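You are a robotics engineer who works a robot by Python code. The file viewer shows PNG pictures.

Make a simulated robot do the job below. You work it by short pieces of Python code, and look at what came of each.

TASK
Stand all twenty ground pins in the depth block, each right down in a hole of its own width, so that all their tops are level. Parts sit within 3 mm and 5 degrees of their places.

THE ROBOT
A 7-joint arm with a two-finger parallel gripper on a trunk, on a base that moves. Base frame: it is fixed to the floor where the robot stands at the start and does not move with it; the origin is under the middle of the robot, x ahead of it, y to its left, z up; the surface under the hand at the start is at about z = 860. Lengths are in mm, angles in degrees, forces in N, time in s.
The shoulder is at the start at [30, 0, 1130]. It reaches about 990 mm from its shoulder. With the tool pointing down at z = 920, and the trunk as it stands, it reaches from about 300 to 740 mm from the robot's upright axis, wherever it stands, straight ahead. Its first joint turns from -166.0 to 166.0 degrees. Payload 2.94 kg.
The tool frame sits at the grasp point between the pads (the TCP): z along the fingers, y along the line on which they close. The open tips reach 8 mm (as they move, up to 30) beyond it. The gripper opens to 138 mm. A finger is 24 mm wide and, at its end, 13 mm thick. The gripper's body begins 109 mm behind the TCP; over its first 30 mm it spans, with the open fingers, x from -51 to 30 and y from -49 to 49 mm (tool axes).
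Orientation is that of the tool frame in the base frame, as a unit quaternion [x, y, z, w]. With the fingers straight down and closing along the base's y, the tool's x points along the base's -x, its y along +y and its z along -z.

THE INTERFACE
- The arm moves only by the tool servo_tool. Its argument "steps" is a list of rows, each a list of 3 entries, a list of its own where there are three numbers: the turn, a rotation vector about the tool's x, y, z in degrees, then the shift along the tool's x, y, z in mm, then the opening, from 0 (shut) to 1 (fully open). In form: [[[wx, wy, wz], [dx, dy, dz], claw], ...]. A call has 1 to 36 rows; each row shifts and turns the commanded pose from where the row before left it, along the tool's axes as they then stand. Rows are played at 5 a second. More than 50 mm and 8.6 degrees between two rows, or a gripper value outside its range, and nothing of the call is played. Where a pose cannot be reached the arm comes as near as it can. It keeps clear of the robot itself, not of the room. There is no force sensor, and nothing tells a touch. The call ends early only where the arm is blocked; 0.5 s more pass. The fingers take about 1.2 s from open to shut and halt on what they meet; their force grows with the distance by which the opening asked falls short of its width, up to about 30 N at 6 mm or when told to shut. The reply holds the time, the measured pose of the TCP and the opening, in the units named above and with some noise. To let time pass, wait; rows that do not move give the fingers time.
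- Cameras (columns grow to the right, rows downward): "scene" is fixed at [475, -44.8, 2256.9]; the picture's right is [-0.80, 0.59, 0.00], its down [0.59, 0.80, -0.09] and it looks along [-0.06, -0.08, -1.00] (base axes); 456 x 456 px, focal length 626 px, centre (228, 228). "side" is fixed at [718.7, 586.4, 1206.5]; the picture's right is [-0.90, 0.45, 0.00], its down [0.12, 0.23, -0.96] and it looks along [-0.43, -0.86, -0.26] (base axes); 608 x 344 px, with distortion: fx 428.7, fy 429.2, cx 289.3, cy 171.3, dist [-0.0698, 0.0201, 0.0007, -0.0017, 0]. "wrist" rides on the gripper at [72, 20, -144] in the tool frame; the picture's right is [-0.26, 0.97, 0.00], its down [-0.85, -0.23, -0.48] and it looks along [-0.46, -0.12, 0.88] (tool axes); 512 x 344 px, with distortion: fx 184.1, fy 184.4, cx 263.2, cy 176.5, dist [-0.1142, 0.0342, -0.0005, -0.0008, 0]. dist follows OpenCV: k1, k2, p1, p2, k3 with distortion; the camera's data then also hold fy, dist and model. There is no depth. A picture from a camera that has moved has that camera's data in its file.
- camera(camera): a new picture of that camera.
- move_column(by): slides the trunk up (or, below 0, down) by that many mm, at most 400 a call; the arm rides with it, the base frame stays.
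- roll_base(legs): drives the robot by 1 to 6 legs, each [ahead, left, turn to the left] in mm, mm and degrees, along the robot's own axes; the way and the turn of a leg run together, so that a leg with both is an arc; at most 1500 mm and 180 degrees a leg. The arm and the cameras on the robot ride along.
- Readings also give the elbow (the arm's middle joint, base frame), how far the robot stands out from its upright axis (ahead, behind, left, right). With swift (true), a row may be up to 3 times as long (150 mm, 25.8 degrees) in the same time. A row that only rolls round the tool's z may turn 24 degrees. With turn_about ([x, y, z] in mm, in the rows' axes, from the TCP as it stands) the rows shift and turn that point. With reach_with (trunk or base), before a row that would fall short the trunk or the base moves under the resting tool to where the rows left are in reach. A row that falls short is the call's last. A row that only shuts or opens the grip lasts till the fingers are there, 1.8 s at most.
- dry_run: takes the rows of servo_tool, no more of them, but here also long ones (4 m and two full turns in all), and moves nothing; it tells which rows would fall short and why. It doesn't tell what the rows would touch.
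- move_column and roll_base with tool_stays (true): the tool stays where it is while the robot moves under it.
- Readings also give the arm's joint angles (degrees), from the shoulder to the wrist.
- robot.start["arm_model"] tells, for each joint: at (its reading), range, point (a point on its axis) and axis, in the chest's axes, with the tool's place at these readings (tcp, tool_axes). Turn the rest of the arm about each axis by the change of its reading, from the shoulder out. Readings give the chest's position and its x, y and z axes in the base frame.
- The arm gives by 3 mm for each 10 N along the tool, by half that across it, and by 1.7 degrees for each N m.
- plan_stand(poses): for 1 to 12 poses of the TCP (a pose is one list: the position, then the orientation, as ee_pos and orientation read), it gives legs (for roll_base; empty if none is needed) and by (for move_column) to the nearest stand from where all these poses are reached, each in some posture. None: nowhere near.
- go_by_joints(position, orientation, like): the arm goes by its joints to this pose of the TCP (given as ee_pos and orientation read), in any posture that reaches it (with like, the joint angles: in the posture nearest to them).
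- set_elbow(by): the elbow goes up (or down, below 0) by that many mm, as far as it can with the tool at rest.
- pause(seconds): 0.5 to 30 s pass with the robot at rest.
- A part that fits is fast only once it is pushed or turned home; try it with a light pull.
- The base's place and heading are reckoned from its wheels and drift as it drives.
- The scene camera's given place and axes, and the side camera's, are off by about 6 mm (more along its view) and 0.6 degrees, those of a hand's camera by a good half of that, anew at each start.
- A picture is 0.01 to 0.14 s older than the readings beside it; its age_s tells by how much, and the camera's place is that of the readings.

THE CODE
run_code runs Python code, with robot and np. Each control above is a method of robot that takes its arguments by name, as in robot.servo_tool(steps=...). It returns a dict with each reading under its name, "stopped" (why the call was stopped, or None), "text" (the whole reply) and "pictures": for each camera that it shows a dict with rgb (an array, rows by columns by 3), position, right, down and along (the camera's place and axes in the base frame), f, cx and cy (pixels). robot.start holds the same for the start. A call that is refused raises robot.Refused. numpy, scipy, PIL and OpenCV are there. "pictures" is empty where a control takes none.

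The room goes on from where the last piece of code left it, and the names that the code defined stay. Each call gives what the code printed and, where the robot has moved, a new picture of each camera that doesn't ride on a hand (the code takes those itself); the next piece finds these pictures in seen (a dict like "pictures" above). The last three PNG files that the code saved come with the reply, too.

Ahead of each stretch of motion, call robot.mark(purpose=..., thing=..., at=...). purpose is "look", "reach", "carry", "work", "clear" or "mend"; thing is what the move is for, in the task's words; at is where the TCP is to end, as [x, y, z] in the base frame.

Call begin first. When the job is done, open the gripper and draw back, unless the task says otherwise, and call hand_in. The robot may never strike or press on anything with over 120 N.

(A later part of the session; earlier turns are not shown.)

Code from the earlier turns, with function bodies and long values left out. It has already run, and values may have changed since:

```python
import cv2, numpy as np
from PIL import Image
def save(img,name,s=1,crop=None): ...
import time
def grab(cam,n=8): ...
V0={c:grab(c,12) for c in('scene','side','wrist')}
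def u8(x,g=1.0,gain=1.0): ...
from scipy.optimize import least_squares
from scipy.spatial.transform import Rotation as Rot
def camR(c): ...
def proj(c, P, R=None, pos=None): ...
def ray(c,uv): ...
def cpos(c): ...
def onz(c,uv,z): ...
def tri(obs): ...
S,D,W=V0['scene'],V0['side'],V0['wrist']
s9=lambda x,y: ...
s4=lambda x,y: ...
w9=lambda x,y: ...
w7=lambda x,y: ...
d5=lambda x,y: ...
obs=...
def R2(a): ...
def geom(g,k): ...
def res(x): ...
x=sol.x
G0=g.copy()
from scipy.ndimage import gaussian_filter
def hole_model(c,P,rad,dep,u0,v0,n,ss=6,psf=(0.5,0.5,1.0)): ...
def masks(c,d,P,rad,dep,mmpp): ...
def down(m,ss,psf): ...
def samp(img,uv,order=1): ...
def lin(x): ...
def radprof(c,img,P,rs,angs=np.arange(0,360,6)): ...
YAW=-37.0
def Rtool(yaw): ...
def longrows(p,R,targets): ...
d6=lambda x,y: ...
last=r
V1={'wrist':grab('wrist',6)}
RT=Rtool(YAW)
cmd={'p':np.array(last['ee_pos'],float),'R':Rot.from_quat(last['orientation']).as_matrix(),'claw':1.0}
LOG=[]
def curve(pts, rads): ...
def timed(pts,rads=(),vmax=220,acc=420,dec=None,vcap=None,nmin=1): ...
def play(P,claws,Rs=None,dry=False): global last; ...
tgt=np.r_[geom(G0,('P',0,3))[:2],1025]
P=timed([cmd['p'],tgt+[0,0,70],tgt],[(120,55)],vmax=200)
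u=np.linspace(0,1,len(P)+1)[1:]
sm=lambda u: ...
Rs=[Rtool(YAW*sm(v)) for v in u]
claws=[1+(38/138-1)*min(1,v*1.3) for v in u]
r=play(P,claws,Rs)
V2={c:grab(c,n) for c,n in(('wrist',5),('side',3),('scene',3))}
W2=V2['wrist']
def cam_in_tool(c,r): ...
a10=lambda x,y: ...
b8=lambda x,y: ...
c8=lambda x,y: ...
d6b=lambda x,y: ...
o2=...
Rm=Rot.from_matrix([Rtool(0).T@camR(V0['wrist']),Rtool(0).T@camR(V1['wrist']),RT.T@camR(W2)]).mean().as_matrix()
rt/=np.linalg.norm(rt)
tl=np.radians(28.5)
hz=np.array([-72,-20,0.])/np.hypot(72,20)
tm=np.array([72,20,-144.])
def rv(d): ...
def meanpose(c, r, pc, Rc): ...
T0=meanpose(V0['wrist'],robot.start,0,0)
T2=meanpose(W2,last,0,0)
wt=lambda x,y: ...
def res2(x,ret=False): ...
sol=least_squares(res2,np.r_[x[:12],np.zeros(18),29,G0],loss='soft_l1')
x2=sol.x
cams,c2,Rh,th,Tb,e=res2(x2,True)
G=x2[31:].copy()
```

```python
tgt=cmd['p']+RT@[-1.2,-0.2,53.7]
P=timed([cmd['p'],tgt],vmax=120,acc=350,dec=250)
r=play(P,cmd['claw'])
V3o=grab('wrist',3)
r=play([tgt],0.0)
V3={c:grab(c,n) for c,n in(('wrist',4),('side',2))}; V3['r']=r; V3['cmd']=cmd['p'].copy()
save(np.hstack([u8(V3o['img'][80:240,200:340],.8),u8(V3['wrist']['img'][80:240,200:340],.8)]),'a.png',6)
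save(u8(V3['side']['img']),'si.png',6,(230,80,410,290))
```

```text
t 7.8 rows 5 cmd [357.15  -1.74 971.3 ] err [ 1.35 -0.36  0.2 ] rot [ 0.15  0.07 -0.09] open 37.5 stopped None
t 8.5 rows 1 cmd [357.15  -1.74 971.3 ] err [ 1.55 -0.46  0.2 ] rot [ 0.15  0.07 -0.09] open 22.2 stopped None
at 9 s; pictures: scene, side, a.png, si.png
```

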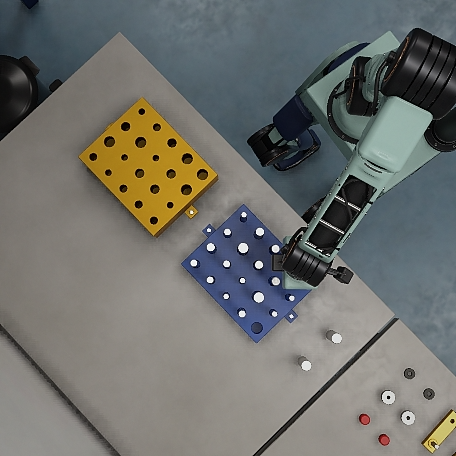

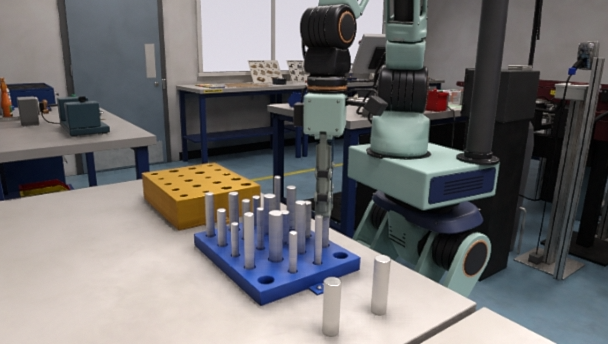

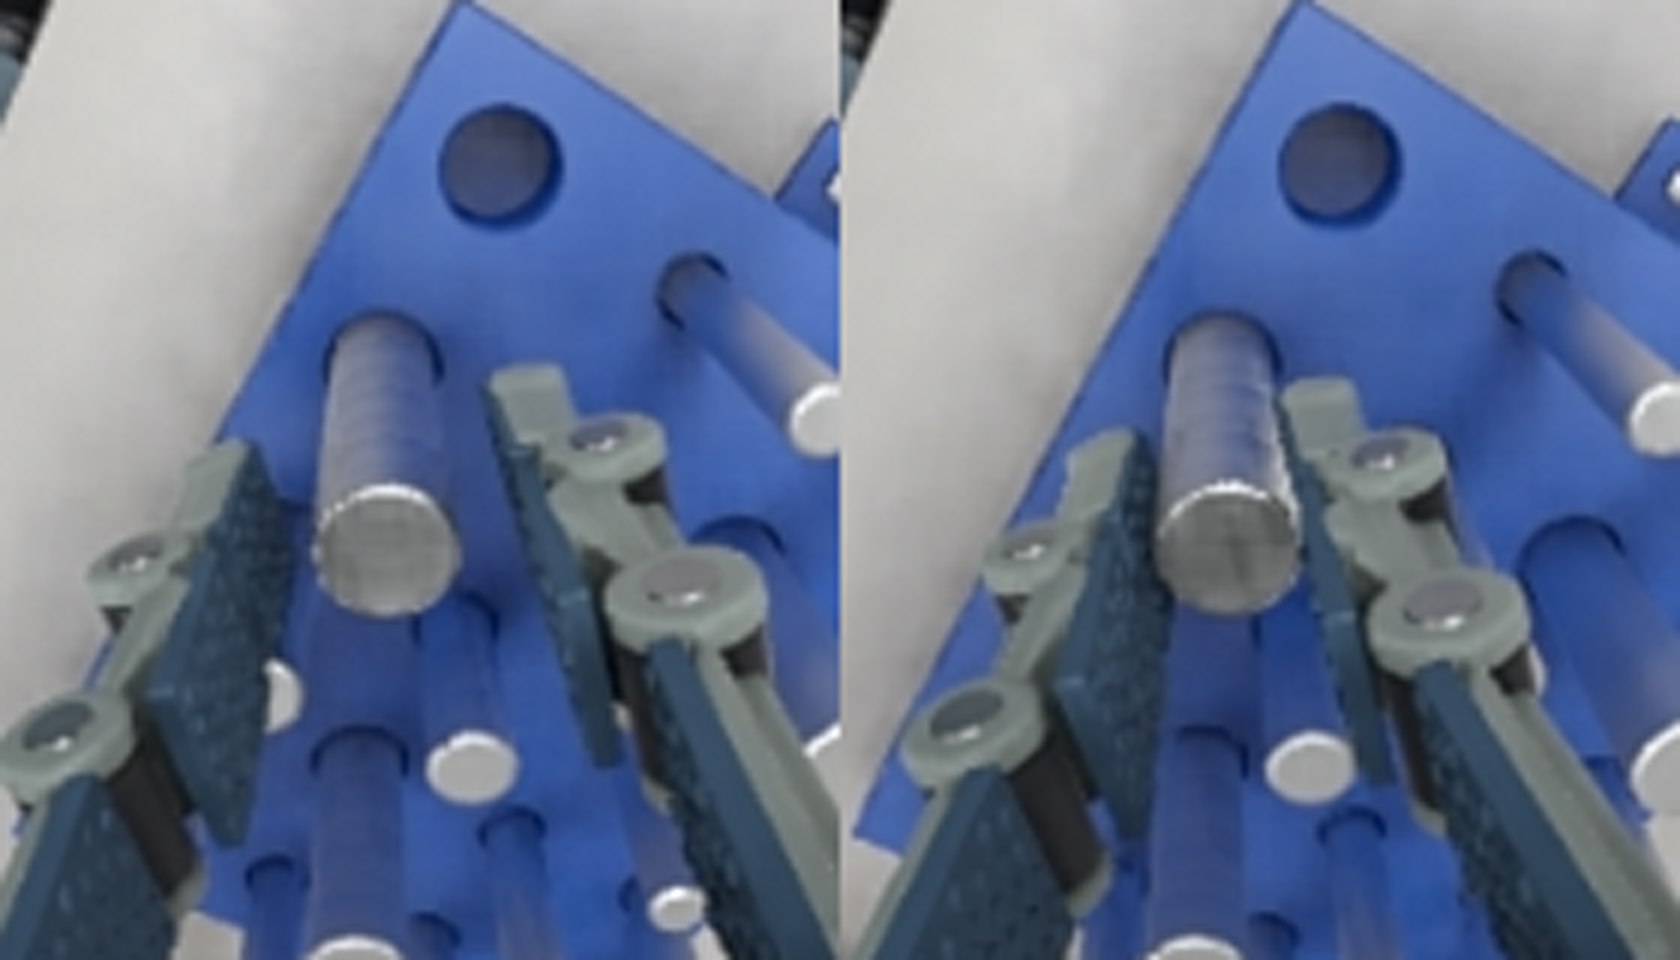

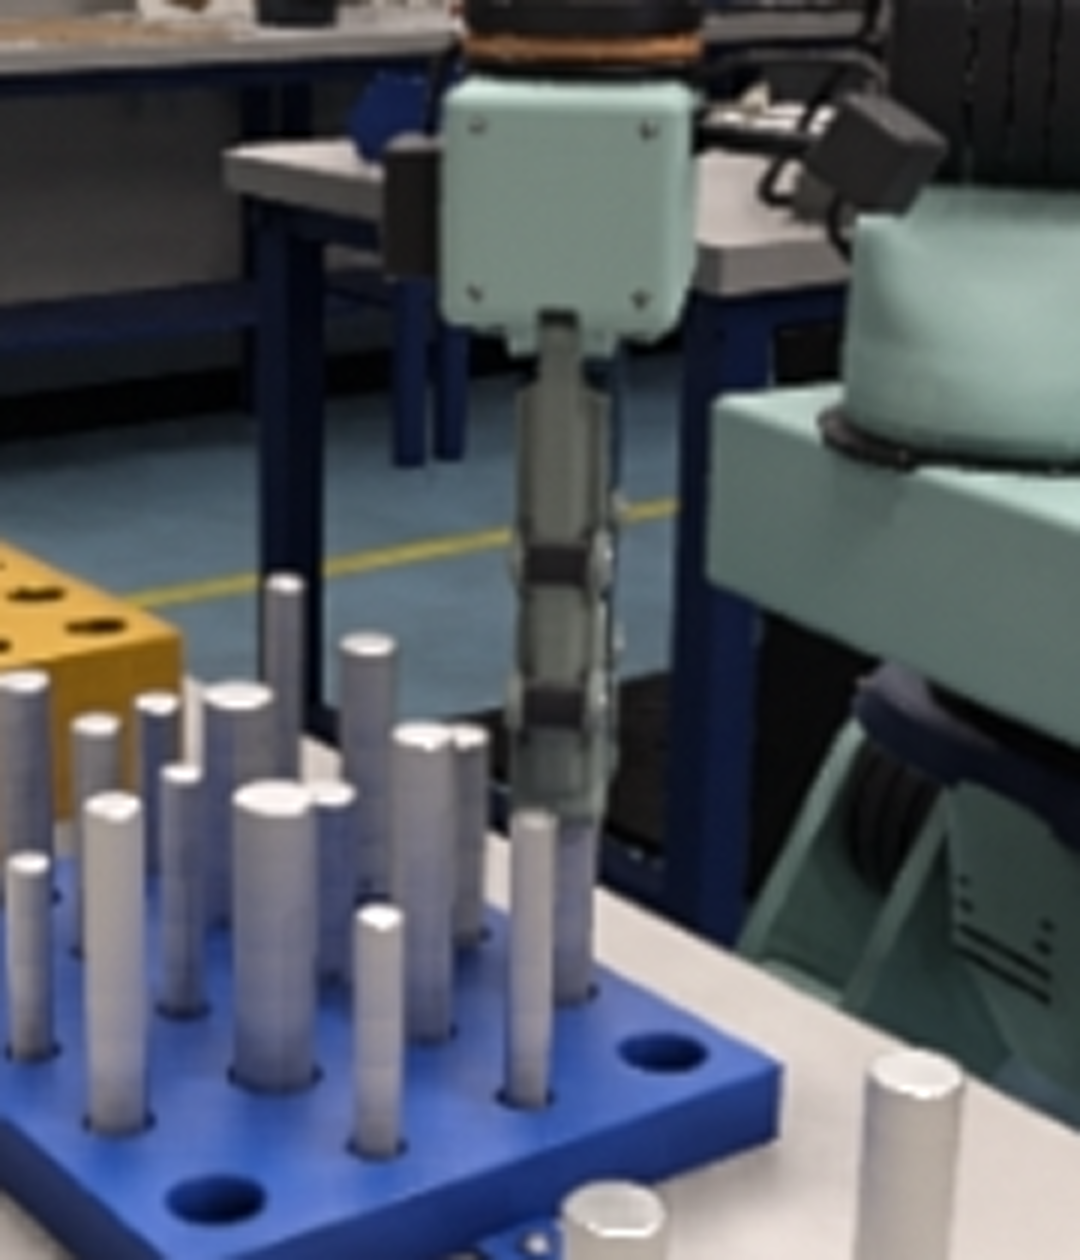

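```python
PIN={(0,0):(12,104),(1,4):(12,96),(2,2):(12,88),(2,4):(12,80),(3,2):(12,72),
(3,3):(15,104),(3,0):(15,96),(2,1):(15,88),(3,1):(15,80),(1,0):(15,72),
(1,3):(18,104),(0,1):(18,96),(2,0):(18,88),(0,2):(18,80),(1,2):(18,72),
(0,3):(22,104),(2,3):(22,96),(1,1):(22,88),(4,0):(22,80),(4,1):(22,72)}
HOLE={(2,0):(22,24),(1,1):(22,32),(0,4):(22,40),(0,3):(22,48),(1,4):(22,56),
(2,2):(18,24),(1,3):(18,32),(2,3):(18,40),(1,0):(18,48),(0,2):(18,56),
(0,1):(15,24),(3,2):(15,32),(3,0):(15,40),(3,3):(15,48),(3,4):(15,56),
(2,1):(12,24),(3,1):(12,32),(1,2):(12,40),(0,0):(12,None),(2,4):(12,None)}
inrack=set(PIN); placed={}
def pinpos(k): return geom(G,('P',)+k).copy()
def holepos(h): return geom(G,('Y',)+h).copy()
def standing():
    return [(pinpos(k),PIN[k][0]/2) for k in inrack]+[(holepos(h)+[0,0,48.5],HOLE[h][0]/2) for h in placed]
def dense(P,p0):
    P=np.vstack([p0,P]); t=np.linspace(0,len(P)-1,12*len(P)); return np.stack([np.interp(t,np.arange(len(P)),P[:,k]) for k in range(3)],1)
def clear_pin(P,p0,d,L):
    Q=dense(P,p0); m=1e9
    for c,rr in standing():
        dh=np.linalg.norm(Q[:,:2]-c[:2],axis=1)-rr-d/2; dv=Q[:,2]-L-c[2]
        m=min(m,np.where((dh>0)&(dv>0),np.hypot(dh,dv),np.maximum(dh,dv)).min())
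    return m
cur=(0,3); hole=(1,4); inrack.discard(cur); d,L=PIN[cur]
H=holepos(hole); hov=np.r_[H[:2],H[2]+7+L+1]
p=cmd['p']; zc=971+L+20
P=timed([p,np.r_[p[:2],zc],np.r_[hov[:2],zc],hov],[(35,60),(70,40)],vmax=230,dec=300,vcap=lambda s,e:70+s*4)
print(len(P),clear_pin(P,p,d,L+1)); print(play(P,0,dry=True)['text'])
robot.mark(purpose='carry',thing='22 mm ground pin, 104 long, to its hole in the depth block',at=[float(H[0]),float(H[1]),972.5])
r=play(P,0.0); print(r['joint angles'],r['chest position'])
V4={c:grab(c,n) for c,n in(('wrist',5),('side',3))}; V4['r']=r; V4['cmd']=cmd['p'].copy()
save(u8(V4['wrist']['img'],.8),'a.png',6,(160,60,400,270))
save(u8(V4['side']['img']),'si.png',8,(140,100,300,240))
```

```text
14 20.648644978098574
every row is in reach
t 11.8 rows 14 cmd [ 440.22 -265.05 1035.31] err [ 1.98 -0.85 -1.21] rot [0.14 0.07 0.17] open 22.2 stopped None
[-25.6, 13.1, -43.4, 115.0, 11.0, 56.1, 13.6] [19.7, -175.7, 1128.9]
at 12 s; pictures: scene, side, a.png, si.png
```

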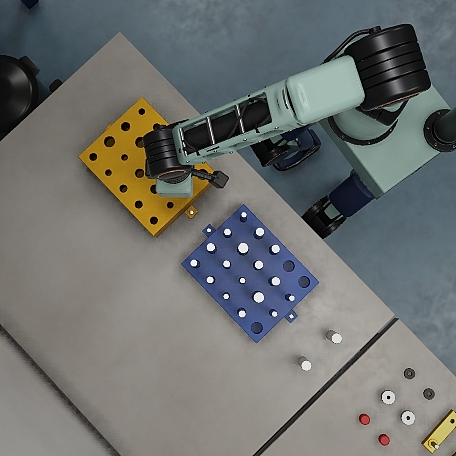

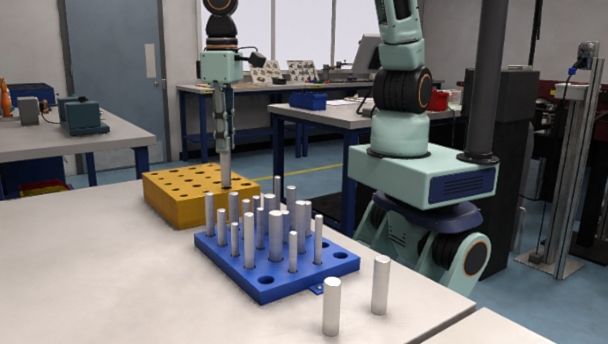

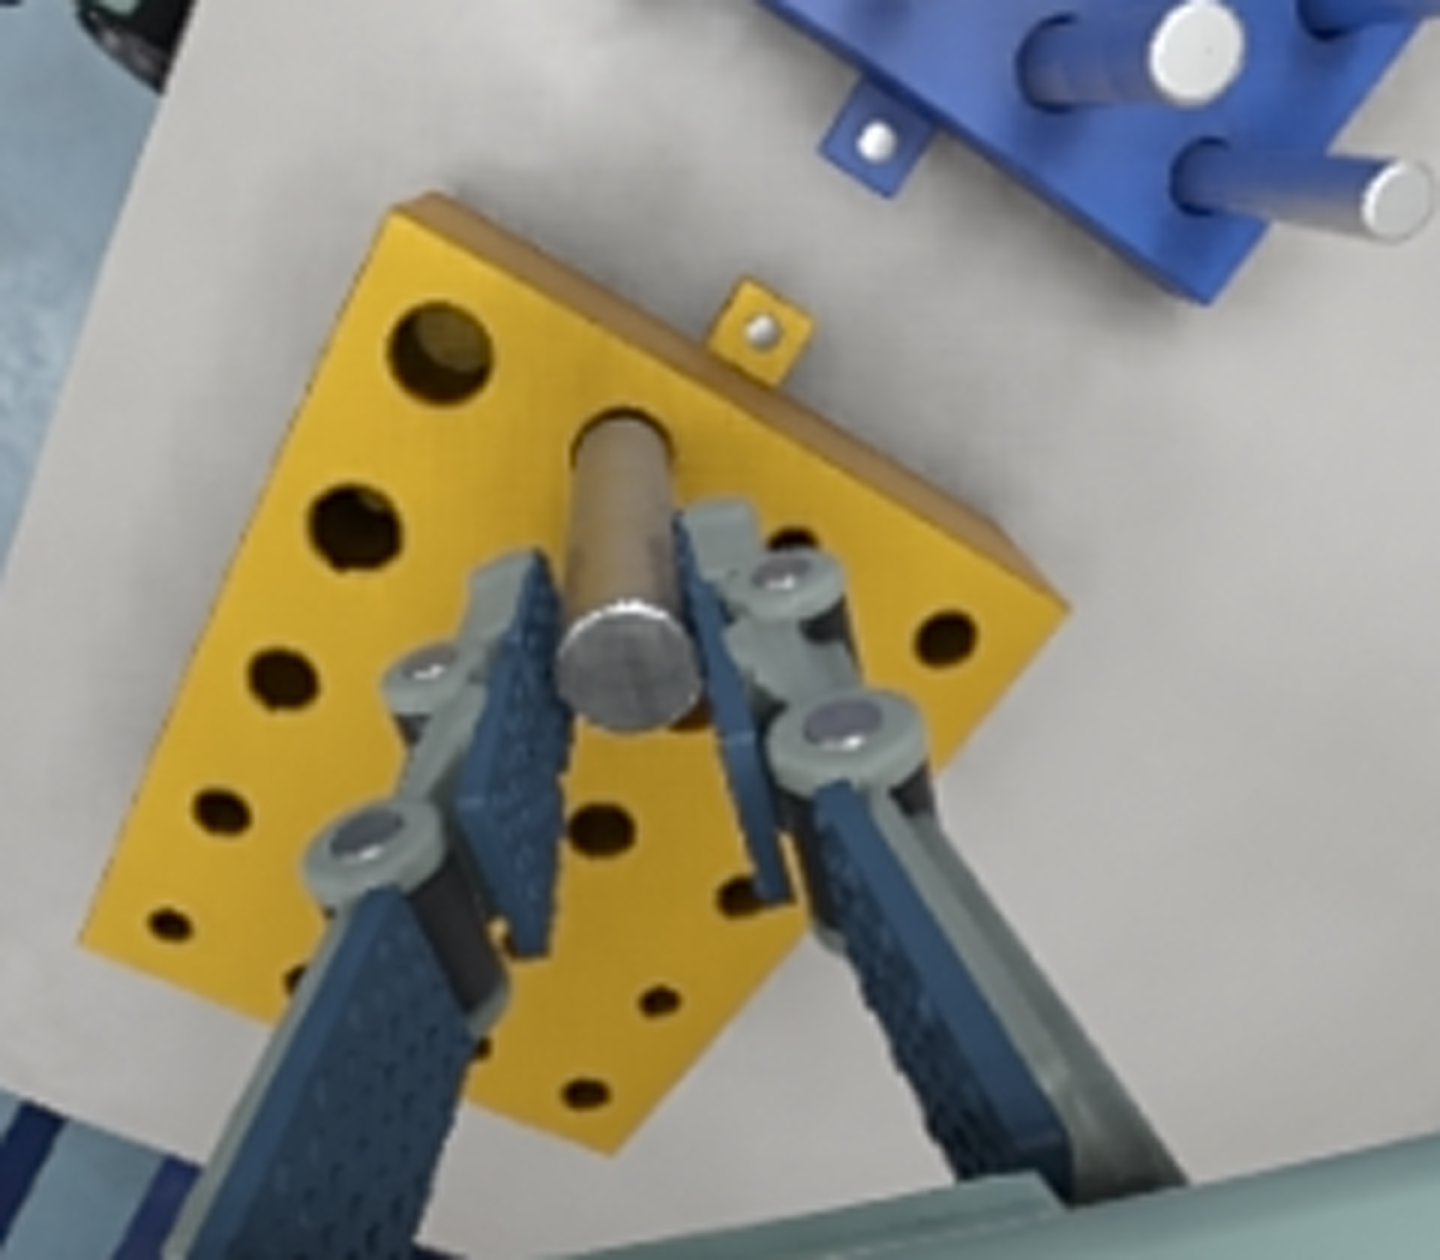

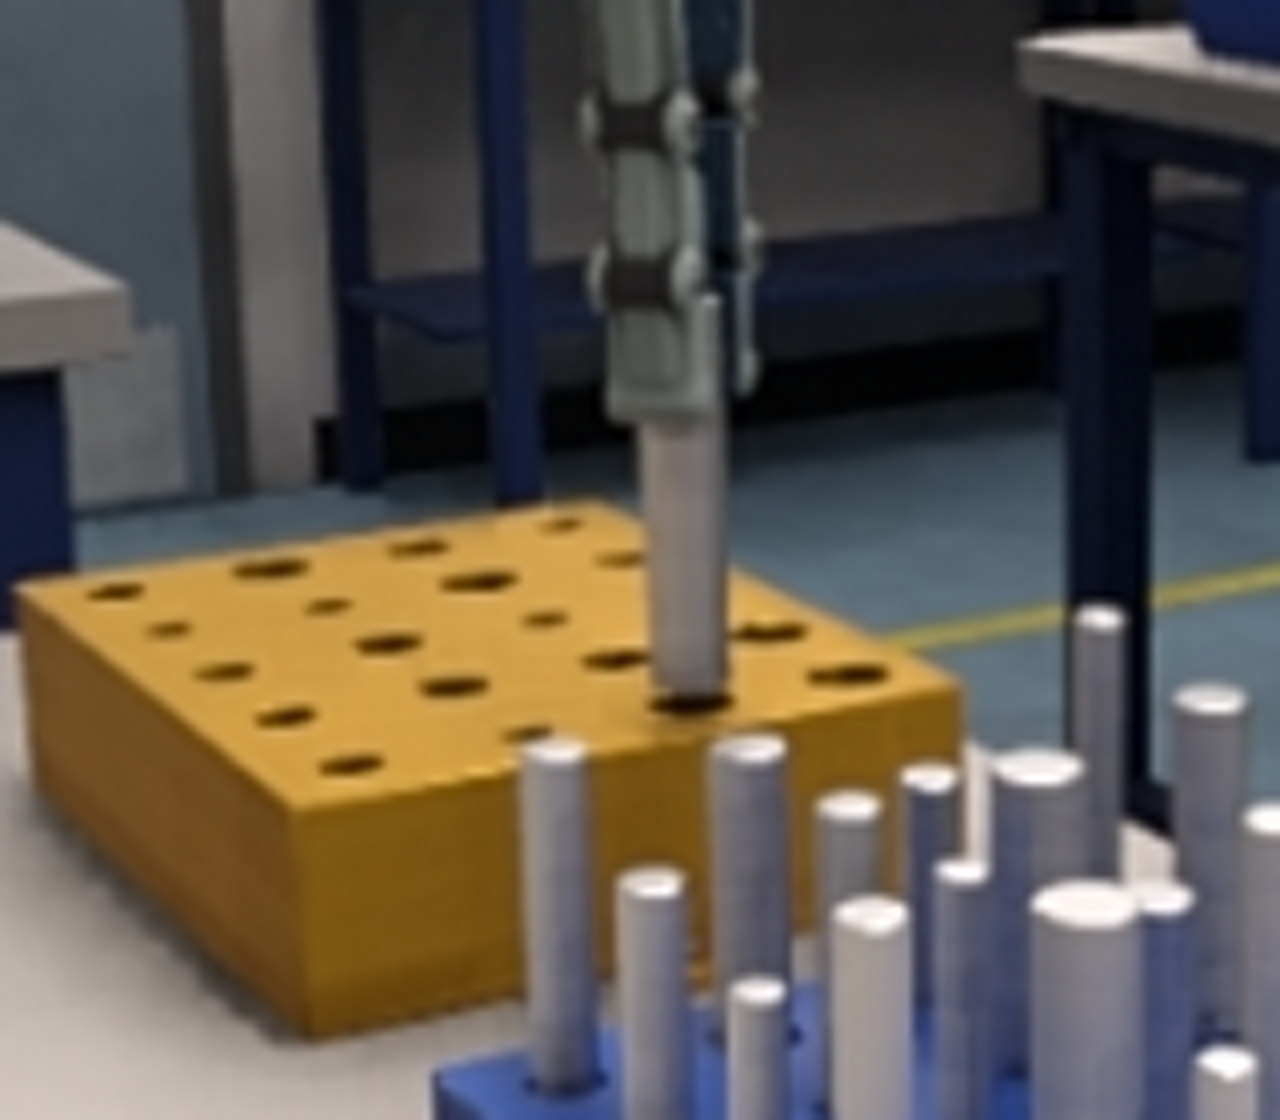

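```python
import itertools
WC={k:W2[k] for k in('f','fy','cx','cy','dist')}
def wproj(P,R,pos): return proj(WC,P,R,pos)
def boxpts(xs,ys,zs): return np.array(list(itertools.product(xs,ys,zs)),float)
def fill(mask,uv,ss=1):
    cv2.fillConvexPoly(mask,cv2.convexHull(np.round((np.clip(uv,-2000,2000)-.5)*16).astype(np.int32)),1,shift=4)
def grip_mask(w):
    m=np.zeros((344,512),np.uint8)
    for s in(-1,1):
        for b in(boxpts((-13,13),(s*(w/2-1),s*(w/2+14)),(31,-42)),boxpts((-17,17),(s*(w/2+1),s*(w/2+24)),(5,-15)),boxpts((-17,17),(s*(w/2+1),s*(w/2+26)),(-30,-56)),
                 np.vstack([boxpts((-14,14),(s*(w/2-1),s*(w/2+22)),(-48,)),boxpts((-14,14),(s*9,s*35),(-105,))])):
            fill(m,wproj(b,Rh,th))
    cv2.fillPoly(m,[np.array([[60,344],[100,292],[165,280],[335,250],[425,242],[512,305],[512,344]],np.int32)],1)
    return m
def circ(c,r,n=36,a=None):
    a=np.linspace(0,2*np.pi,n,endpoint=False) if a is None else a
    e=np.stack([np.cos(a),np.sin(a),0*a],1); return c+r*e,e
def cyl_mask(m,top,r,L,R,pos):
    fill(m,wproj(np.vstack([circ(top,r,20)[0],circ(top-[0,0,L],r,20)[0]]),R,pos))
def edge_find(img,uv,nrm,sign,rng=2.0):
    ts=np.arange(-rng-.5,rng+.51,.1); pr=samp(img,uv[:,None]+ts[None,:,None]*nrm[:,None],1)
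    tng=np.stack([-nrm[:,1],nrm[:,0]],1)
    for o in(-.5,.5): pr=pr+samp(img,uv[:,None]+o*tng[:,None]+ts[None,:,None]*nrm[:,None],1)
    from scipy.ndimage import gaussian_filter1d
    gr=gaussian_filter1d(pr/3,4.5,axis=1,order=1,mode='nearest')*10
    gr=np.abs(gr) if sign==0 else gr*sign
    k=np.argmax(gr[:,5:-5],1)+5; i=np.arange(len(k))
    a,b,c=gr[i,k-1],gr[i,k],gr[i,k+1]; den=a-2*b+c
    t=ts[k]+.1*np.where(den<0,.5*(a-c)/np.minimum(den,-1e-12),0).clip(-1,1)
    return t,b,(k>5)&(k<len(ts)-6)
def normals(P,E,R,pos):
    T=np.cross([0,0,1],E); uv=wproj(P,R,pos); t=wproj(P+.1*T,R,pos)-uv; n=np.stack([-t[:,1],t[:,0]],1); n/=np.linalg.norm(n,axis=1,keepdims=True)
    n*=np.sign(((wproj(P+.1*E,R,pos)-uv)*n).sum(1))[:,None]; return uv,n
def inside(uv,m):
    ok=(uv[:,0]>4)&(uv[:,0]<508)&(uv[:,1]>4)&(uv[:,1]<340)
    iu=np.clip(uv.astype(int),0,[511,343]); return ok&(m[iu[:,1],iu[:,0]]==0)
def features(g,img,R,pos,mask,st,rng):
    # st: state (inrack, placed); returns list of (kind,key,param,uv,normal)
    ir,pl=st; Li=lin(img); F=[]
    tops=[(geom(g,('P',)+k),PIN[k][0]/2,k) for k in ir]+[(geom(g,('Y',)+h)+[0,0,48],HOLE[h][0]/2,None) for h in pl]
    m=mask.copy()
    for c,r_,k in tops: cyl_mask(m,c,r_+.3,c[2]-(g[3] if k is None else (g[10] if k[0]<4 else g[14])),R,pos)
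    m=cv2.dilate(m,np.ones((5,5),np.uint8))
    def add(kind,key,par,P,E,im,sign,mm,thr):
        front=((P-pos)@R[:,2])/np.linalg.norm(P-pos,axis=1)>.5
        uv,n=normals(P,E,R,pos); ok=inside(uv,mm)&front
        if ok.sum()==0: return
        t,s,good=edge_find(im,uv[ok],n[ok],sign,rng); good&=s>thr
        if good.sum(): F.append((kind,key,par[ok][good],(uv[ok]+t[:,None]*n[ok])[good],n[ok][good]))
    for h in HOLE:
        if h in pl: continue
        a=np.linspace(0,2*np.pi,int(HOLE[h][0]*1.5),endpoint=False); P,E=circ(geom(g,('Y',)+h),HOLE[h][0]/2+1.2,a=a); add('Y',h,a,P,E,Li[...,0],1,m,.04)
    for k in PIN:
        if k in ir or k[0]==4: continue
        a=np.linspace(0,2*np.pi,int(PIN[k][0]*1.2),endpoint=False); P,E=circ(geom(g,('B',)+k),PIN[k][0]/2+2,a=a); add('B',k,a,P,E,Li[...,2],1,m,.02)
    for k in[(0,4),(3,4)]:
        a=np.linspace(0,2*np.pi,26,endpoint=False); P,E=circ(geom(g,('B',)+k),13,a=a); add('B',k,a,P,E,Li[...,2],1,m,.02)
    for kind,ch in(('YC',Li[...,0]-Li[...,2]),('BC',Li[...,2]-Li[...,0])):
        for s in range(4):
            u=np.linspace(.04,.96,30); P,E=sidepts(g,kind,s,u); add(kind,s,u,P,E,ch,-1,m,.03)
    for c,r_,k in tops:
        if k is None: continue
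        mm=mask.copy()
        for c2_,r2_,k2 in tops:
            if k2!=k and np.linalg.norm(c2_[:2]-pos[:2])<np.linalg.norm(c[:2]-pos[:2]): cyl_mask(mm,c2_,r2_,40,R,pos)
        mm=cv2.dilate(mm,np.ones((5,5),np.uint8))
        a0=np.arctan2(*(c-pos)[[1,0]]); a=a0+np.linspace(-1.7,1.7,int(r_*1.6)); P,E=circ(c-[0,0,1],r_,a=a); add('P',k,a,P,E,img.mean(-1)/255,0,mm,.03)
    return F
CS=[(-1,-1),(1,-1),(1,1),(-1,1)]
def sidepts(g,kind,s,u):
    A,B=geom(g,(kind,)+CS[s]),geom(g,(kind,)+CS[(s+1)%4]); t=(B-A)/np.linalg.norm(B-A)
    return A+u[:,None]*(B-A),np.tile([t[1],-t[0],0],(len(u),1))
BIAS={'Y':0.,'B':0.,'YC':0.,'BC':0.,'P':0.}; SIG={'Y':.15,'B':.25,'YC':.25,'BC':.3,'P':.35}
def fpts(g,f):
    kind,key,par=f[:3]
    if kind=='Y': return circ(geom(g,('Y',)+key),HOLE[key][0]/2+1.2,a=par)[0]
    if kind=='B': return circ(geom(g,('B',)+key),PIN.get(key,(22,))[0]/2+2,a=par)[0]
    if kind=='P': return circ(geom(g,('P',)+key)-[0,0,1],PIN[key][0]/2,a=par)[0]
    return sidepts(g,kind,key,par)[0]
def fstack(g,F):
    return np.vstack([fpts(g,f) for f in F]),np.vstack([f[3] for f in F]),np.vstack([f[4] for f in F]),np.concatenate([[f[0]]*len(f[2]) for f in F])
def pnp(img,Rt,pt,w,st,held=None,g=None,sp=2.5,sr=.5):
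    g=G if g is None else g
    mask=grip_mask(w)
    if held: fill(mask,wproj(np.vstack([circ(np.array([0,0,0.]),held[0]/2+1.5,20)[0],circ(np.array([0,0,held[1]+1.]),held[0]/2+1.5,20)[0]]),Rh,th))
    z=np.zeros(6)
    cam=lambda z:(rv(z[3:])@Rt@Rh,pt+z[:3]+rv(z[3:])@Rt@th)
    for rng in(3,1.6,1.2):
        F=features(g,img,*cam(z),mask,st,rng); P,uv,n,kd=fstack(g,F)
        b=np.array([BIAS[k] for k in kd]); sg=np.array([SIG[k] for k in kd])
        f=lambda z:np.r_[(((uv-wproj(P,*cam(z)))*n).sum(1)-b)/sg,z[:3]/sp,z[3:]/sr]
        s=least_squares(f,z,loss='cauchy',f_scale=1.5); z=s.x
    e=s.fun[:-6]*sg
    return dict(z=z,cam=cam(z),Rt=rv(z[3:])@Rt,pt=pt+z[:3],F=F,img=img,e=e,kd=kd,mask=mask,sd=np.sqrt(np.diag(np.linalg.inv(s.jac.T@s.jac))),st=(set(st[0]),dict(st[1])),w=w,held=held,cmd=(Rt,pt.copy()))
def stats(v): return {k:(int((v['kd']==k).sum()),round(float(np.median(v['e'][v['kd']==k])),2),round(float(1.48*np.median(np.abs(v['e'][v['kd']==k]-np.median(v['e'][v['kd']==k])))),2)) for k in BIAS if (v['kd']==k).any()}
def overlay(v,s=3):
    im=cv2.resize(u8(v['img'],.8),None,fx=s,fy=s,interpolation=cv2.INTER_CUBIC)
    mk=cv2.resize(v['mask'],None,fx=s,fy=s,interpolation=cv2.INTER_NEAREST); im[mk>0]=im[mk>0]*[1,.7,.7]
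    for u,e in zip(np.vstack([f[3] for f in v['F']]),v['e']): cv2.circle(im,tuple(int(a) for a in u*s),1,(0,255,0) if abs(e)<.5 else(255,0,0),-1)
    return im
v4=pnp(V4['wrist']['img'],RT,V4['cmd'],22.2,(inrack,placed),(22,104)); print(v4['z'],v4['sd'],stats(v4))
v3=pnp(V3['wrist']['img'],RT,V3['cmd'],22.2,(inrack,placed),(22,104)); print(v3['z'],v3['sd'],stats(v3))
v2=pnp(W2['img'],RT,LOG[0][0],37.5,(set(PIN),{})); print(v2['z'],v2['sd'],stats(v2))
Image.fromarray(overlay(v4)).save('a.png');Image.fromarray(overlay(v3)).save('b.png')
```

```text
[ 0.33  0.16 -0.27  0.05  0.1   0.16] [0.14 0.1  0.08 0.04 0.07 0.02] {'Y': (172, -0.02, 0.18), 'YC': (77, -0.1, 0.21), 'BC': (44, 0.06, 0.11), 'P': (69, -0.18, 0.43)}
[ 0.17 -1.79 -0.04  0.42  0.25  0.12] [0.14 0.14 0.19 0.06 0.08 0.05] {'B': (36, -0.26, 0.24), 'BC': (50, 0.07, 0.64), 'P': (72, 0.02, 0.16)}
[ 0.27 -0.99  0.88  0.27  0.71 -0.17] [0.18 0.22 0.19 0.08 0.09 0.04] {'B': (42, -0.33, 0.41), 'BC': (55, -0.05, 0.41), 'P': (120, -0.04, 0.36)}
at 12 s; pictures: a.png, b.png
```

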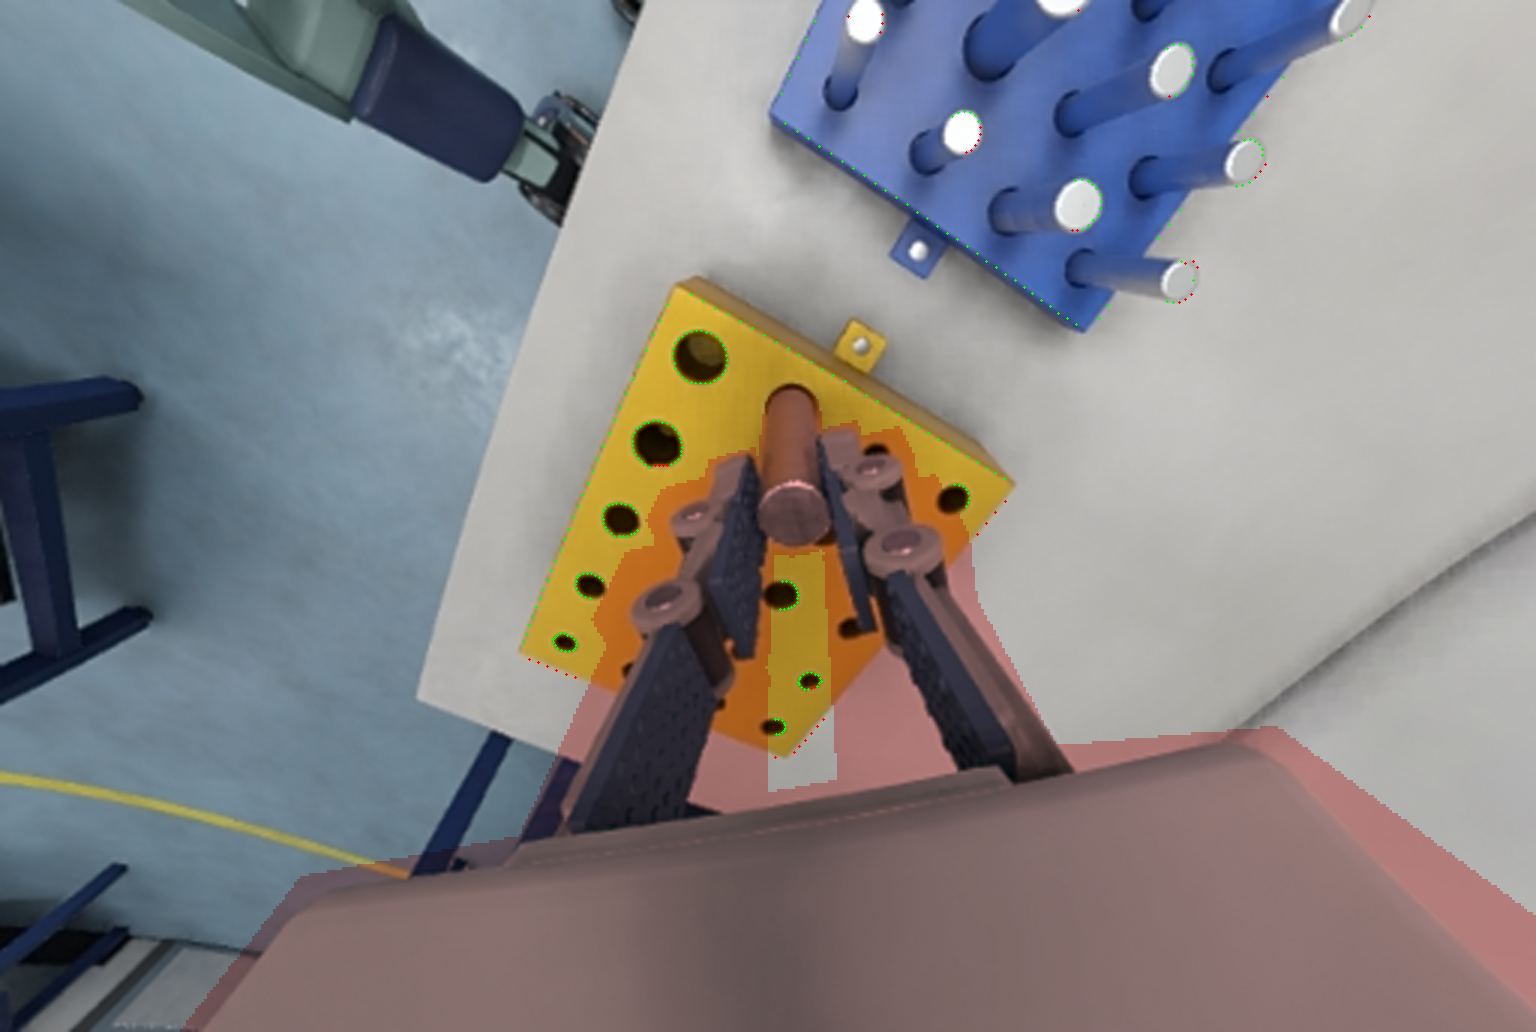

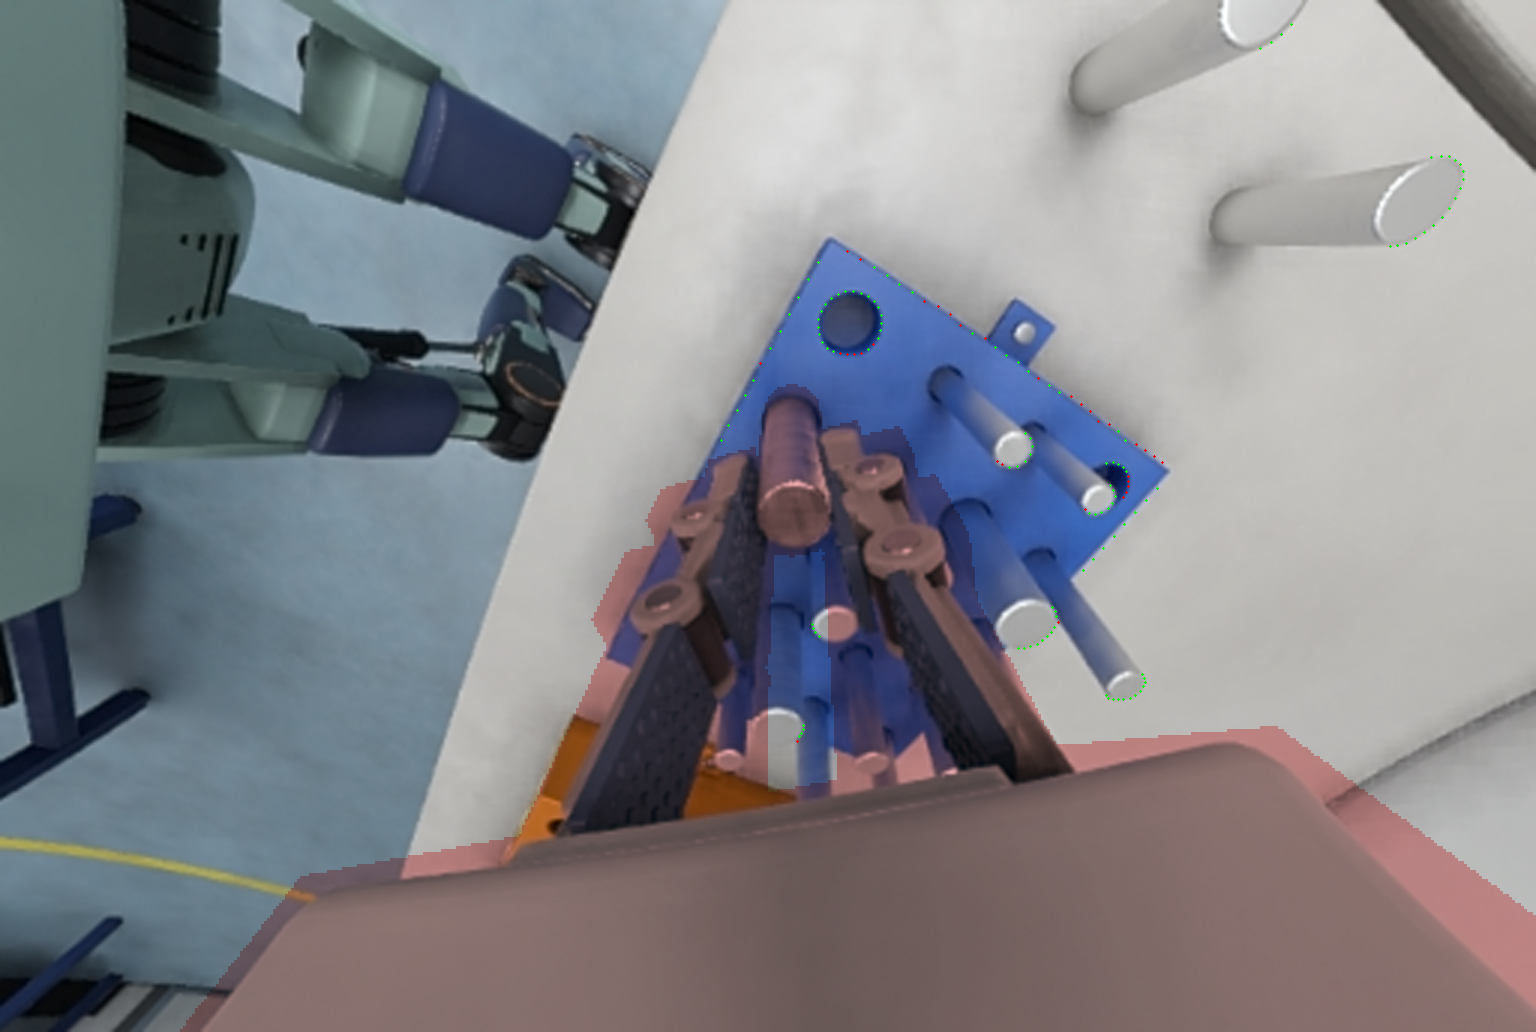

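```python
v0=pnp(V0['wrist']['img'],T0[0],T0[1],138,(set(PIN),{})); v1=pnp(V1['wrist']['img'],Rtool(0),np.array([408.3,-147.5,1193.5]),138,(set(PIN),{}))
v3o=pnp(V3o['img'],RT,V3['cmd'],37.5,(set(PIN),{}))
VIEWS=[v0,v1,v2,v3o,v4]
from scipy.sparse import lil_matrix
KB=list(BIAS)
def bundle(views,nfev=12):
    global G,Rh,th,XS
    nv=len(views); ng=len(G)
    def unpack(x): return x[:12],x[12:18],x[18:23],x[23],x[24:24+ng],x[24+ng:].reshape(nv,6)
    st=[(np.vstack([f[3] for f in v['F']]),np.vstack([f[4] for f in v['F']]),np.concatenate([[KB.index(f[0])]*len(f[2]) for f in v['F']])) for v in views]
    sg=np.array([SIG[k] for k in KB])*1.5
    def rglob(x):
        fx,h,b,zf,g,Z=unpack(x); r=[];cams={}
        for n,c in enumerate(['scene','side']):
            d=fx[6*n:6*n+6]; cams[c]=(rv(d[3:])@camR(V0[c]),V0[c]['position']+d[:3]); r+=list(d[:3]/4)+list(d[3:]/.4)
        Rh_=rv(h[3:])@Rm; th_=tm+h[:3]; r+=list(h[:3]/2.2)+list(h[3:]/.25)
        for c,k,uv,s in obs:
            if c!='wrist': r+=list((proj(V0[c],geom(g,k),*cams[c])-uv)/s)
        for P,uv in[((12,-69,8),w9(578,684)),((-12,-69,8),w9(680,860)),((12,69,8),w7(706,680)),((-12,69,8),w7(722,852)),((12,-18.8,29),a10(283,838)),((12,18.8,29),a10(652,748))]:
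            r+=list((wproj(np.array(P,float),Rh_,th_)-uv)/.7)
        r+=[(g[14]-860)/3,(g[4]-48)/.02,(g[11]-48)/.02]+list(b/.3)
        for k in PIN:
            p=geom(g,('P',)+k)
            if k[0]<4: r+=list((p-geom(g,('B',)+k))[:2]/.15)+[(p[2]-zf-PIN[k][1])/.1]
            else: r+=[(p[2]-g[14]-PIN[k][1])/.3]
        return np.array(r)
    def rview(x,i):
        fx,h,b,zf,g,Z=unpack(x); v=views[i]; z=Z[i]; Rt,pt=v['cmd']; Rt=rv(z[3:])@Rt
        P=np.vstack([fpts(g,f) for f in v['F']]); uv,n,kd=st[i]
        e=(((uv-wproj(P,Rt@rv(h[3:])@Rm,pt+z[:3]+Rt@(tm+h[:3])))*n).sum(1)-b[kd])/sg[kd]
        return np.r_[e,z[:3]/(2 if i==0 else .6),z[3:]/.2]
    def rall(x): return np.concatenate([rglob(x)]+[rview(x,i) for i in range(nv)])
    x=np.r_[XS,G,np.concatenate([v['z'] for v in views])]; ns=24+ng
    for it in range(nfev):
        r0=rall(x); J=np.zeros((len(r0),len(x)))
        for a in range(ns): xx=x.copy(); xx[a]+=1e-4; J[:,a]=(rall(xx)-r0)/1e-4
        for a in range(6):
            xx=x.copy(); xx[ns+a::6]+=1e-4; dr=(rall(xx)-r0)/1e-4; o=len(rglob(x))
            for i in range(nv):
                m=len(st[i][0])+6; J[o:o+m,ns+6*i+a]=dr[o:o+m]; o+=m
        dx=np.zeros(len(x)); ng_=len(rglob(x))
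        for k in range(15):
            rr=r0+J@dx; w=1/(1+(rr/1.5)**2); w[:ng_]=1/np.sqrt(1+(rr[:ng_]/2)**2)
            dx=-np.linalg.solve(J.T@(J*w[:,None])+1e-9*np.eye(len(x)),J.T@(w*r0))
        x=x+dx
        if np.abs(dx).max()<.02: break
    fx,h,b,zf,g,Z=unpack(x); XS=x[:24].copy(); G=g.copy(); Rh=rv(h[3:])@Rm; th=tm+h[:3]
    for k,bb in zip(KB,b): BIAS[k]=float(bb)
    for n,c in enumerate(['scene','side']):
        d=fx[6*n:6*n+6]; V0[c]['R']=rv(d[3:])@camR(V0[c]); V0[c]['pos']=V0[c]['position']+d[:3]
    print('it',it,'cams',fx,'hand',h,'bias',b,'zf',zf,'\nG',g[:15]); print(Z)
XS=np.r_[x2[:18],np.zeros(5),867.]
def repnp(v): 
    u=pnp(v['img'],v['cmd'][0],v['cmd'][1],v['w'],v['st'],v['held']); v.update(u); return v
t=time.time()
for it in range(2):
    bundle(VIEWS,3)
    for v in VIEWS: repnp(v); print(stats(v))
print(time.time()-t)
repnp(v3);print(v3['z'], RT.T@(pinpos((0,3))-v3['pt']), v3['Rt'].T@(pinpos((0,3))-v3['pt']))
```

```text
it 1 cams [ 2.27 -1.71  2.15  0.11 -0.6   0.36 -1.04 -6.99 -3.73  0.42  0.39 -0.24] hand [-1.11 -1.25  2.24  0.04 -0.05  0.43] bias [-0.03 -0.22  0.41  0.26 -0.37] zf 866.2432703286165 
G [ 477.19 -357.39    7.7   922.22   47.99   94.4   118.5   434.64  -40.2     7.67  883.07   48.     94.56  119.13  860.53]
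[[-0.03  0.01  0.83 -0.09  0.   -0.08]
 [ 0.65  1.19 -0.03 -0.1  -0.1  -0.06]
 [-0.5   0.28  0.26  0.09  0.13 -0.27]
 [-0.41 -0.44 -0.27  0.24 -0.3  -0.04]
 [ 0.3  -0.18 -0.03 -0.07 -0.02  0.09]]
{'Y': (360, 0.01, 0.12), 'B': (26, 0.0, 0.16), 'YC': (92, -0.03, 0.24), 'BC': (82, -0.1, 0.34), 'P': (226, -0.01, 0.2)}
{'Y': (360, -0.01, 0.12), 'B': (27, -0.0, 0.22), 'YC': (92, -0.03, 0.23), 'BC': (83, -0.1, 0.33), 'P': (237, -0.0, 0.15)}
{'B': (43, -0.03, 0.35), 'BC': (54, -0.15, 0.49), 'P': (121, 0.11, 0.31)}
{'B': (35, -0.01, 0.18), 'BC': (51, 0.09, 0.49), 'P': (89, 0.03, 0.21)}
{'Y': (171, 0.02, 0.15), 'YC': (77, -0.01, 0.18), 'BC': (44, 0.08, 0.17), 'P': (67, -0.03, 0.46)}
it 1 cams [ 2.43 -1.8   2.17  0.11 -0.59  0.36 -1.   -7.09 -3.52  0.44  0.39 -0.24] hand [-1.11 -1.25  2.24  0.04 -0.05  0.43] bias [-0.03 -0.22  0.38  0.26 -0.37] zf 866.3366885215346 
G [ 477.16 -357.36    7.7   922.21   47.99   94.42  118.53  434.63  -40.19    7.67  883.21   48.     94.52  119.13  860.65]
[[-0.05  0.01  0.84 -0.09  0.01 -0.08]
 [ 0.66  1.26 -0.08 -0.12 -0.1  -0.06]
 [-0.53  0.27  0.3   0.1   0.1  -0.28]
 [-0.39 -0.45 -0.19  0.27 -0.29 -0.03]
 [ 0.29 -0.16 -0.09 -0.08 -0.01  0.08]]
{'Y': (360, 0.01, 0.12), 'B': (26, 0.01, 0.16), 'YC': (92, -0.02, 0.24), 'BC': (82, -0.1, 0.32), 'P': (226, -0.01, 0.2)}
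{'Y': (360, -0.01, 0.12), 'B': (27, 0.0, 0.23), 'YC': (92, -0.01, 0.24), 'BC': (83, -0.1, 0.32), 'P': (237, -0.0, 0.15)}
{'B': (43, -0.02, 0.35), 'BC': (54, -0.13, 0.51), 'P': (121, 0.11, 0.31)}
{'B': (35, -0.01, 0.21), 'BC': (50, 0.15, 0.44), 'P': (89, 0.04, 0.21)}
{'Y': (171, 0.02, 0.15), 'YC': (77, 0.0, 0.18), 'BC': (44, 0.08, 0.16), 'P': (66, -0.05, 0.44)}
13.027363300323486
[-0.2  -0.63 -0.43  0.34 -0.32  0.01] [0.15 0.15 0.52] [0.15 0.15 0.52]
at 12 s; pictures: none, as the robot has not moved
```

```python
def pin_model(q,r,L,kind,par):
    top=q[:3]; ax=np.array([np.radians(q[3]),np.radians(q[4]),1.]); ax/=np.linalg.norm(ax)
    if kind in('top','bot','face'):
        c=top+ax*{'top':1.,'bot':L-1.,'face':0.}[kind]; return circ(c,r-(kind=='face'),a=par)
    a,u=par[:,0],par[:,1]; e=np.stack([np.cos(a),np.sin(a),0*a],1); return top+u[:,None]*ax+r*e,e
def fit_pin(v,d,L,ztop,tilt0=(0,0),stilt=.35):
    img=v['img']; Li=lin(img); r=d/2; q=np.array([0,0,ztop,tilt0[0],tilt0[1]],float); a0=np.arctan2(th[1],th[0])
    for rng in(2.5,1.4,1.2):
        F=[]
        a=a0+np.radians(np.linspace(-65,65,21)); P,E=pin_model(q,r,L,'bot',a); uv,n=normals(P,E,Rh,th)
        t,s,ok=edge_find(Li.mean(-1),uv,n,-1,rng); F.append(('bot',a[ok],(uv+t[:,None]*n)[ok],n[ok],.2))
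        a=np.pi+a0+np.radians(np.linspace(-105,105,31)); P,E=pin_model(q,r,L,'top',a); uv,n=normals(P,E,Rh,th)
        # strongest colour edge
        best=None
        for ch in range(3):
            t,s,ok=edge_find(img[...,ch]/255,uv,n,0,rng); s=s*ok
            best=(t,s) if best is None else (np.where(s>best[1],t,best[0]),np.maximum(s,best[1]))
        t,s=best; ok=s>.03; F.append(('top',a[ok],(uv+t[:,None]*n)[ok],n[ok],.35))
        dist=np.hypot(*(th[:2]-q[:2])); ang=np.arctan2(*(th[:2]-q[:2])[::-1])
        for sgn in(-1,1):
            u=np.linspace(44,L-18,10); par=np.c_[np.full(10,ang+sgn*np.arccos(r/dist)),u]; P,E=pin_model(q,r,L,'side',par)
            uv=wproj(P,Rh,th); tg=wproj(P+[0,0,.1],Rh,th)-uv; n=np.c_[-tg[:,1],tg[:,0]]; n/=np.linalg.norm(n,axis=1,keepdims=True); n*=np.sign(((wproj(P+.1*E,Rh,th)-uv)*n).sum(1))[:,None]
            t,s,ok=edge_find((img[...,0]-img[...,2])/255,uv,n,1,rng); ok&=s>.02; F.append(('side',par[ok],(uv+t[:,None]*n)[ok],n[ok],.5))
        def f(x):
            q=x[:5]; o=[]
            for kind,par,uv,n,sg in F:
                if len(par): o.append((((uv-wproj(pin_model(q,r,L,kind,par)[0],Rh,th))*n).sum(1)-{'bot':x[5],'top':x[6],'side':x[7]}[kind])/sg)
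            return np.r_[np.concatenate(o),(q[2]-ztop)/.15,(q[3:]-tilt0)/stilt*2,x[5]/.05,x[6]/.1,x[7]/.5]
        s=least_squares(f,np.r_[q,0,0,0],loss='soft_l1'); q=s.x[:5]
    ax=np.array([np.radians(q[3]),np.radians(q[4]),1.]); 
    return dict(q=q,b=s.x[5:],F=F,top=v['pt']+v['Rt']@q[:3],bot=v['pt']+v['Rt']@(q[:3]+ax*L),bott=q[:3]+ax*L,rms=np.sqrt(np.mean(s.fun**2)),n=[len(f[1]) for f in F],d=d,L=L)
def pin_overlay(v,pf,h,s=14,box=(235,115,295,190)):
    im=cv2.resize(u8(v['img'][box[1]:box[3],box[0]:box[2]],.8),None,fx=s,fy=s,interpolation=cv2.INTER_CUBIC)
    px=lambda u:tuple(int(a) for a in (u-box[:2])*s)
    a=np.linspace(0,2*np.pi,50)
    for kind in('top','bot'):
        for u in wproj(pin_model(pf['q'],pf['d']/2,pf['L'],kind,a)[0],Rh,th): cv2.circle(im,px(u),1,(255,0,0),-1)
    for u in wproj(circ(holepos(h),HOLE[h][0]/2+1.2,50)[0],*v['cam']): cv2.circle(im,px(u),1,(0,120,255),-1)
    for f in pf['F']:
        for u in f[2]: cv2.circle(im,px(u),2,(0,255,0),-1)
    return im
pf=fit_pin(v4,22,104,0.5); print(pf['q'],pf['b'],pf['rms'],pf['n']); H=holepos(hole)
print('top-H',pf['top']-H,'bot-H',pf['bot']-H)
def side_check(img,bot,top,d,z0=6,z1=30):
    v=bot-cpos(D); e=np.array([-v[1],v[0],0]);e/=np.linalg.norm(e); ax=(top-bot)/np.linalg.norm(top-bot)
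    ts=np.arange(-d/2-6,d/2+6,.05); ch=img[...,2]
    pr=np.mean([samp(lin(ch),proj(D,bot+ax*dz+ts[:,None]*e),3) for dz in np.arange(z0,z1,1.)],0)
    gr=np.gradient(gaussian_filter(pr,12)); a=ts[np.argmax(gr*(ts<-d/2+4))];b=ts[np.argmax(-gr*(ts>d/2-4))]
    return e,(a+b)/2,b-a
print(side_check(V4['side']['img'],pf['bot'],pf['top'],22))
Image.fromarray(pin_overlay(v4,pf,hole)).save('a.png')
```

```text
[ 0.47  0.84  0.52 -0.11 -0.54] [-0.14  0.01  0.17] 1.1142987205114954 [21, 31, 10, 8]
top-H [  0.22   1.22 112.46] bot-H [-0.26  0.16  8.46]
(array([ 0.95, -0.31,  0.  ]), np.float64(0.4250000000002476), np.float64(14.950000000000212))
at 12 s; pictures: a.png
```

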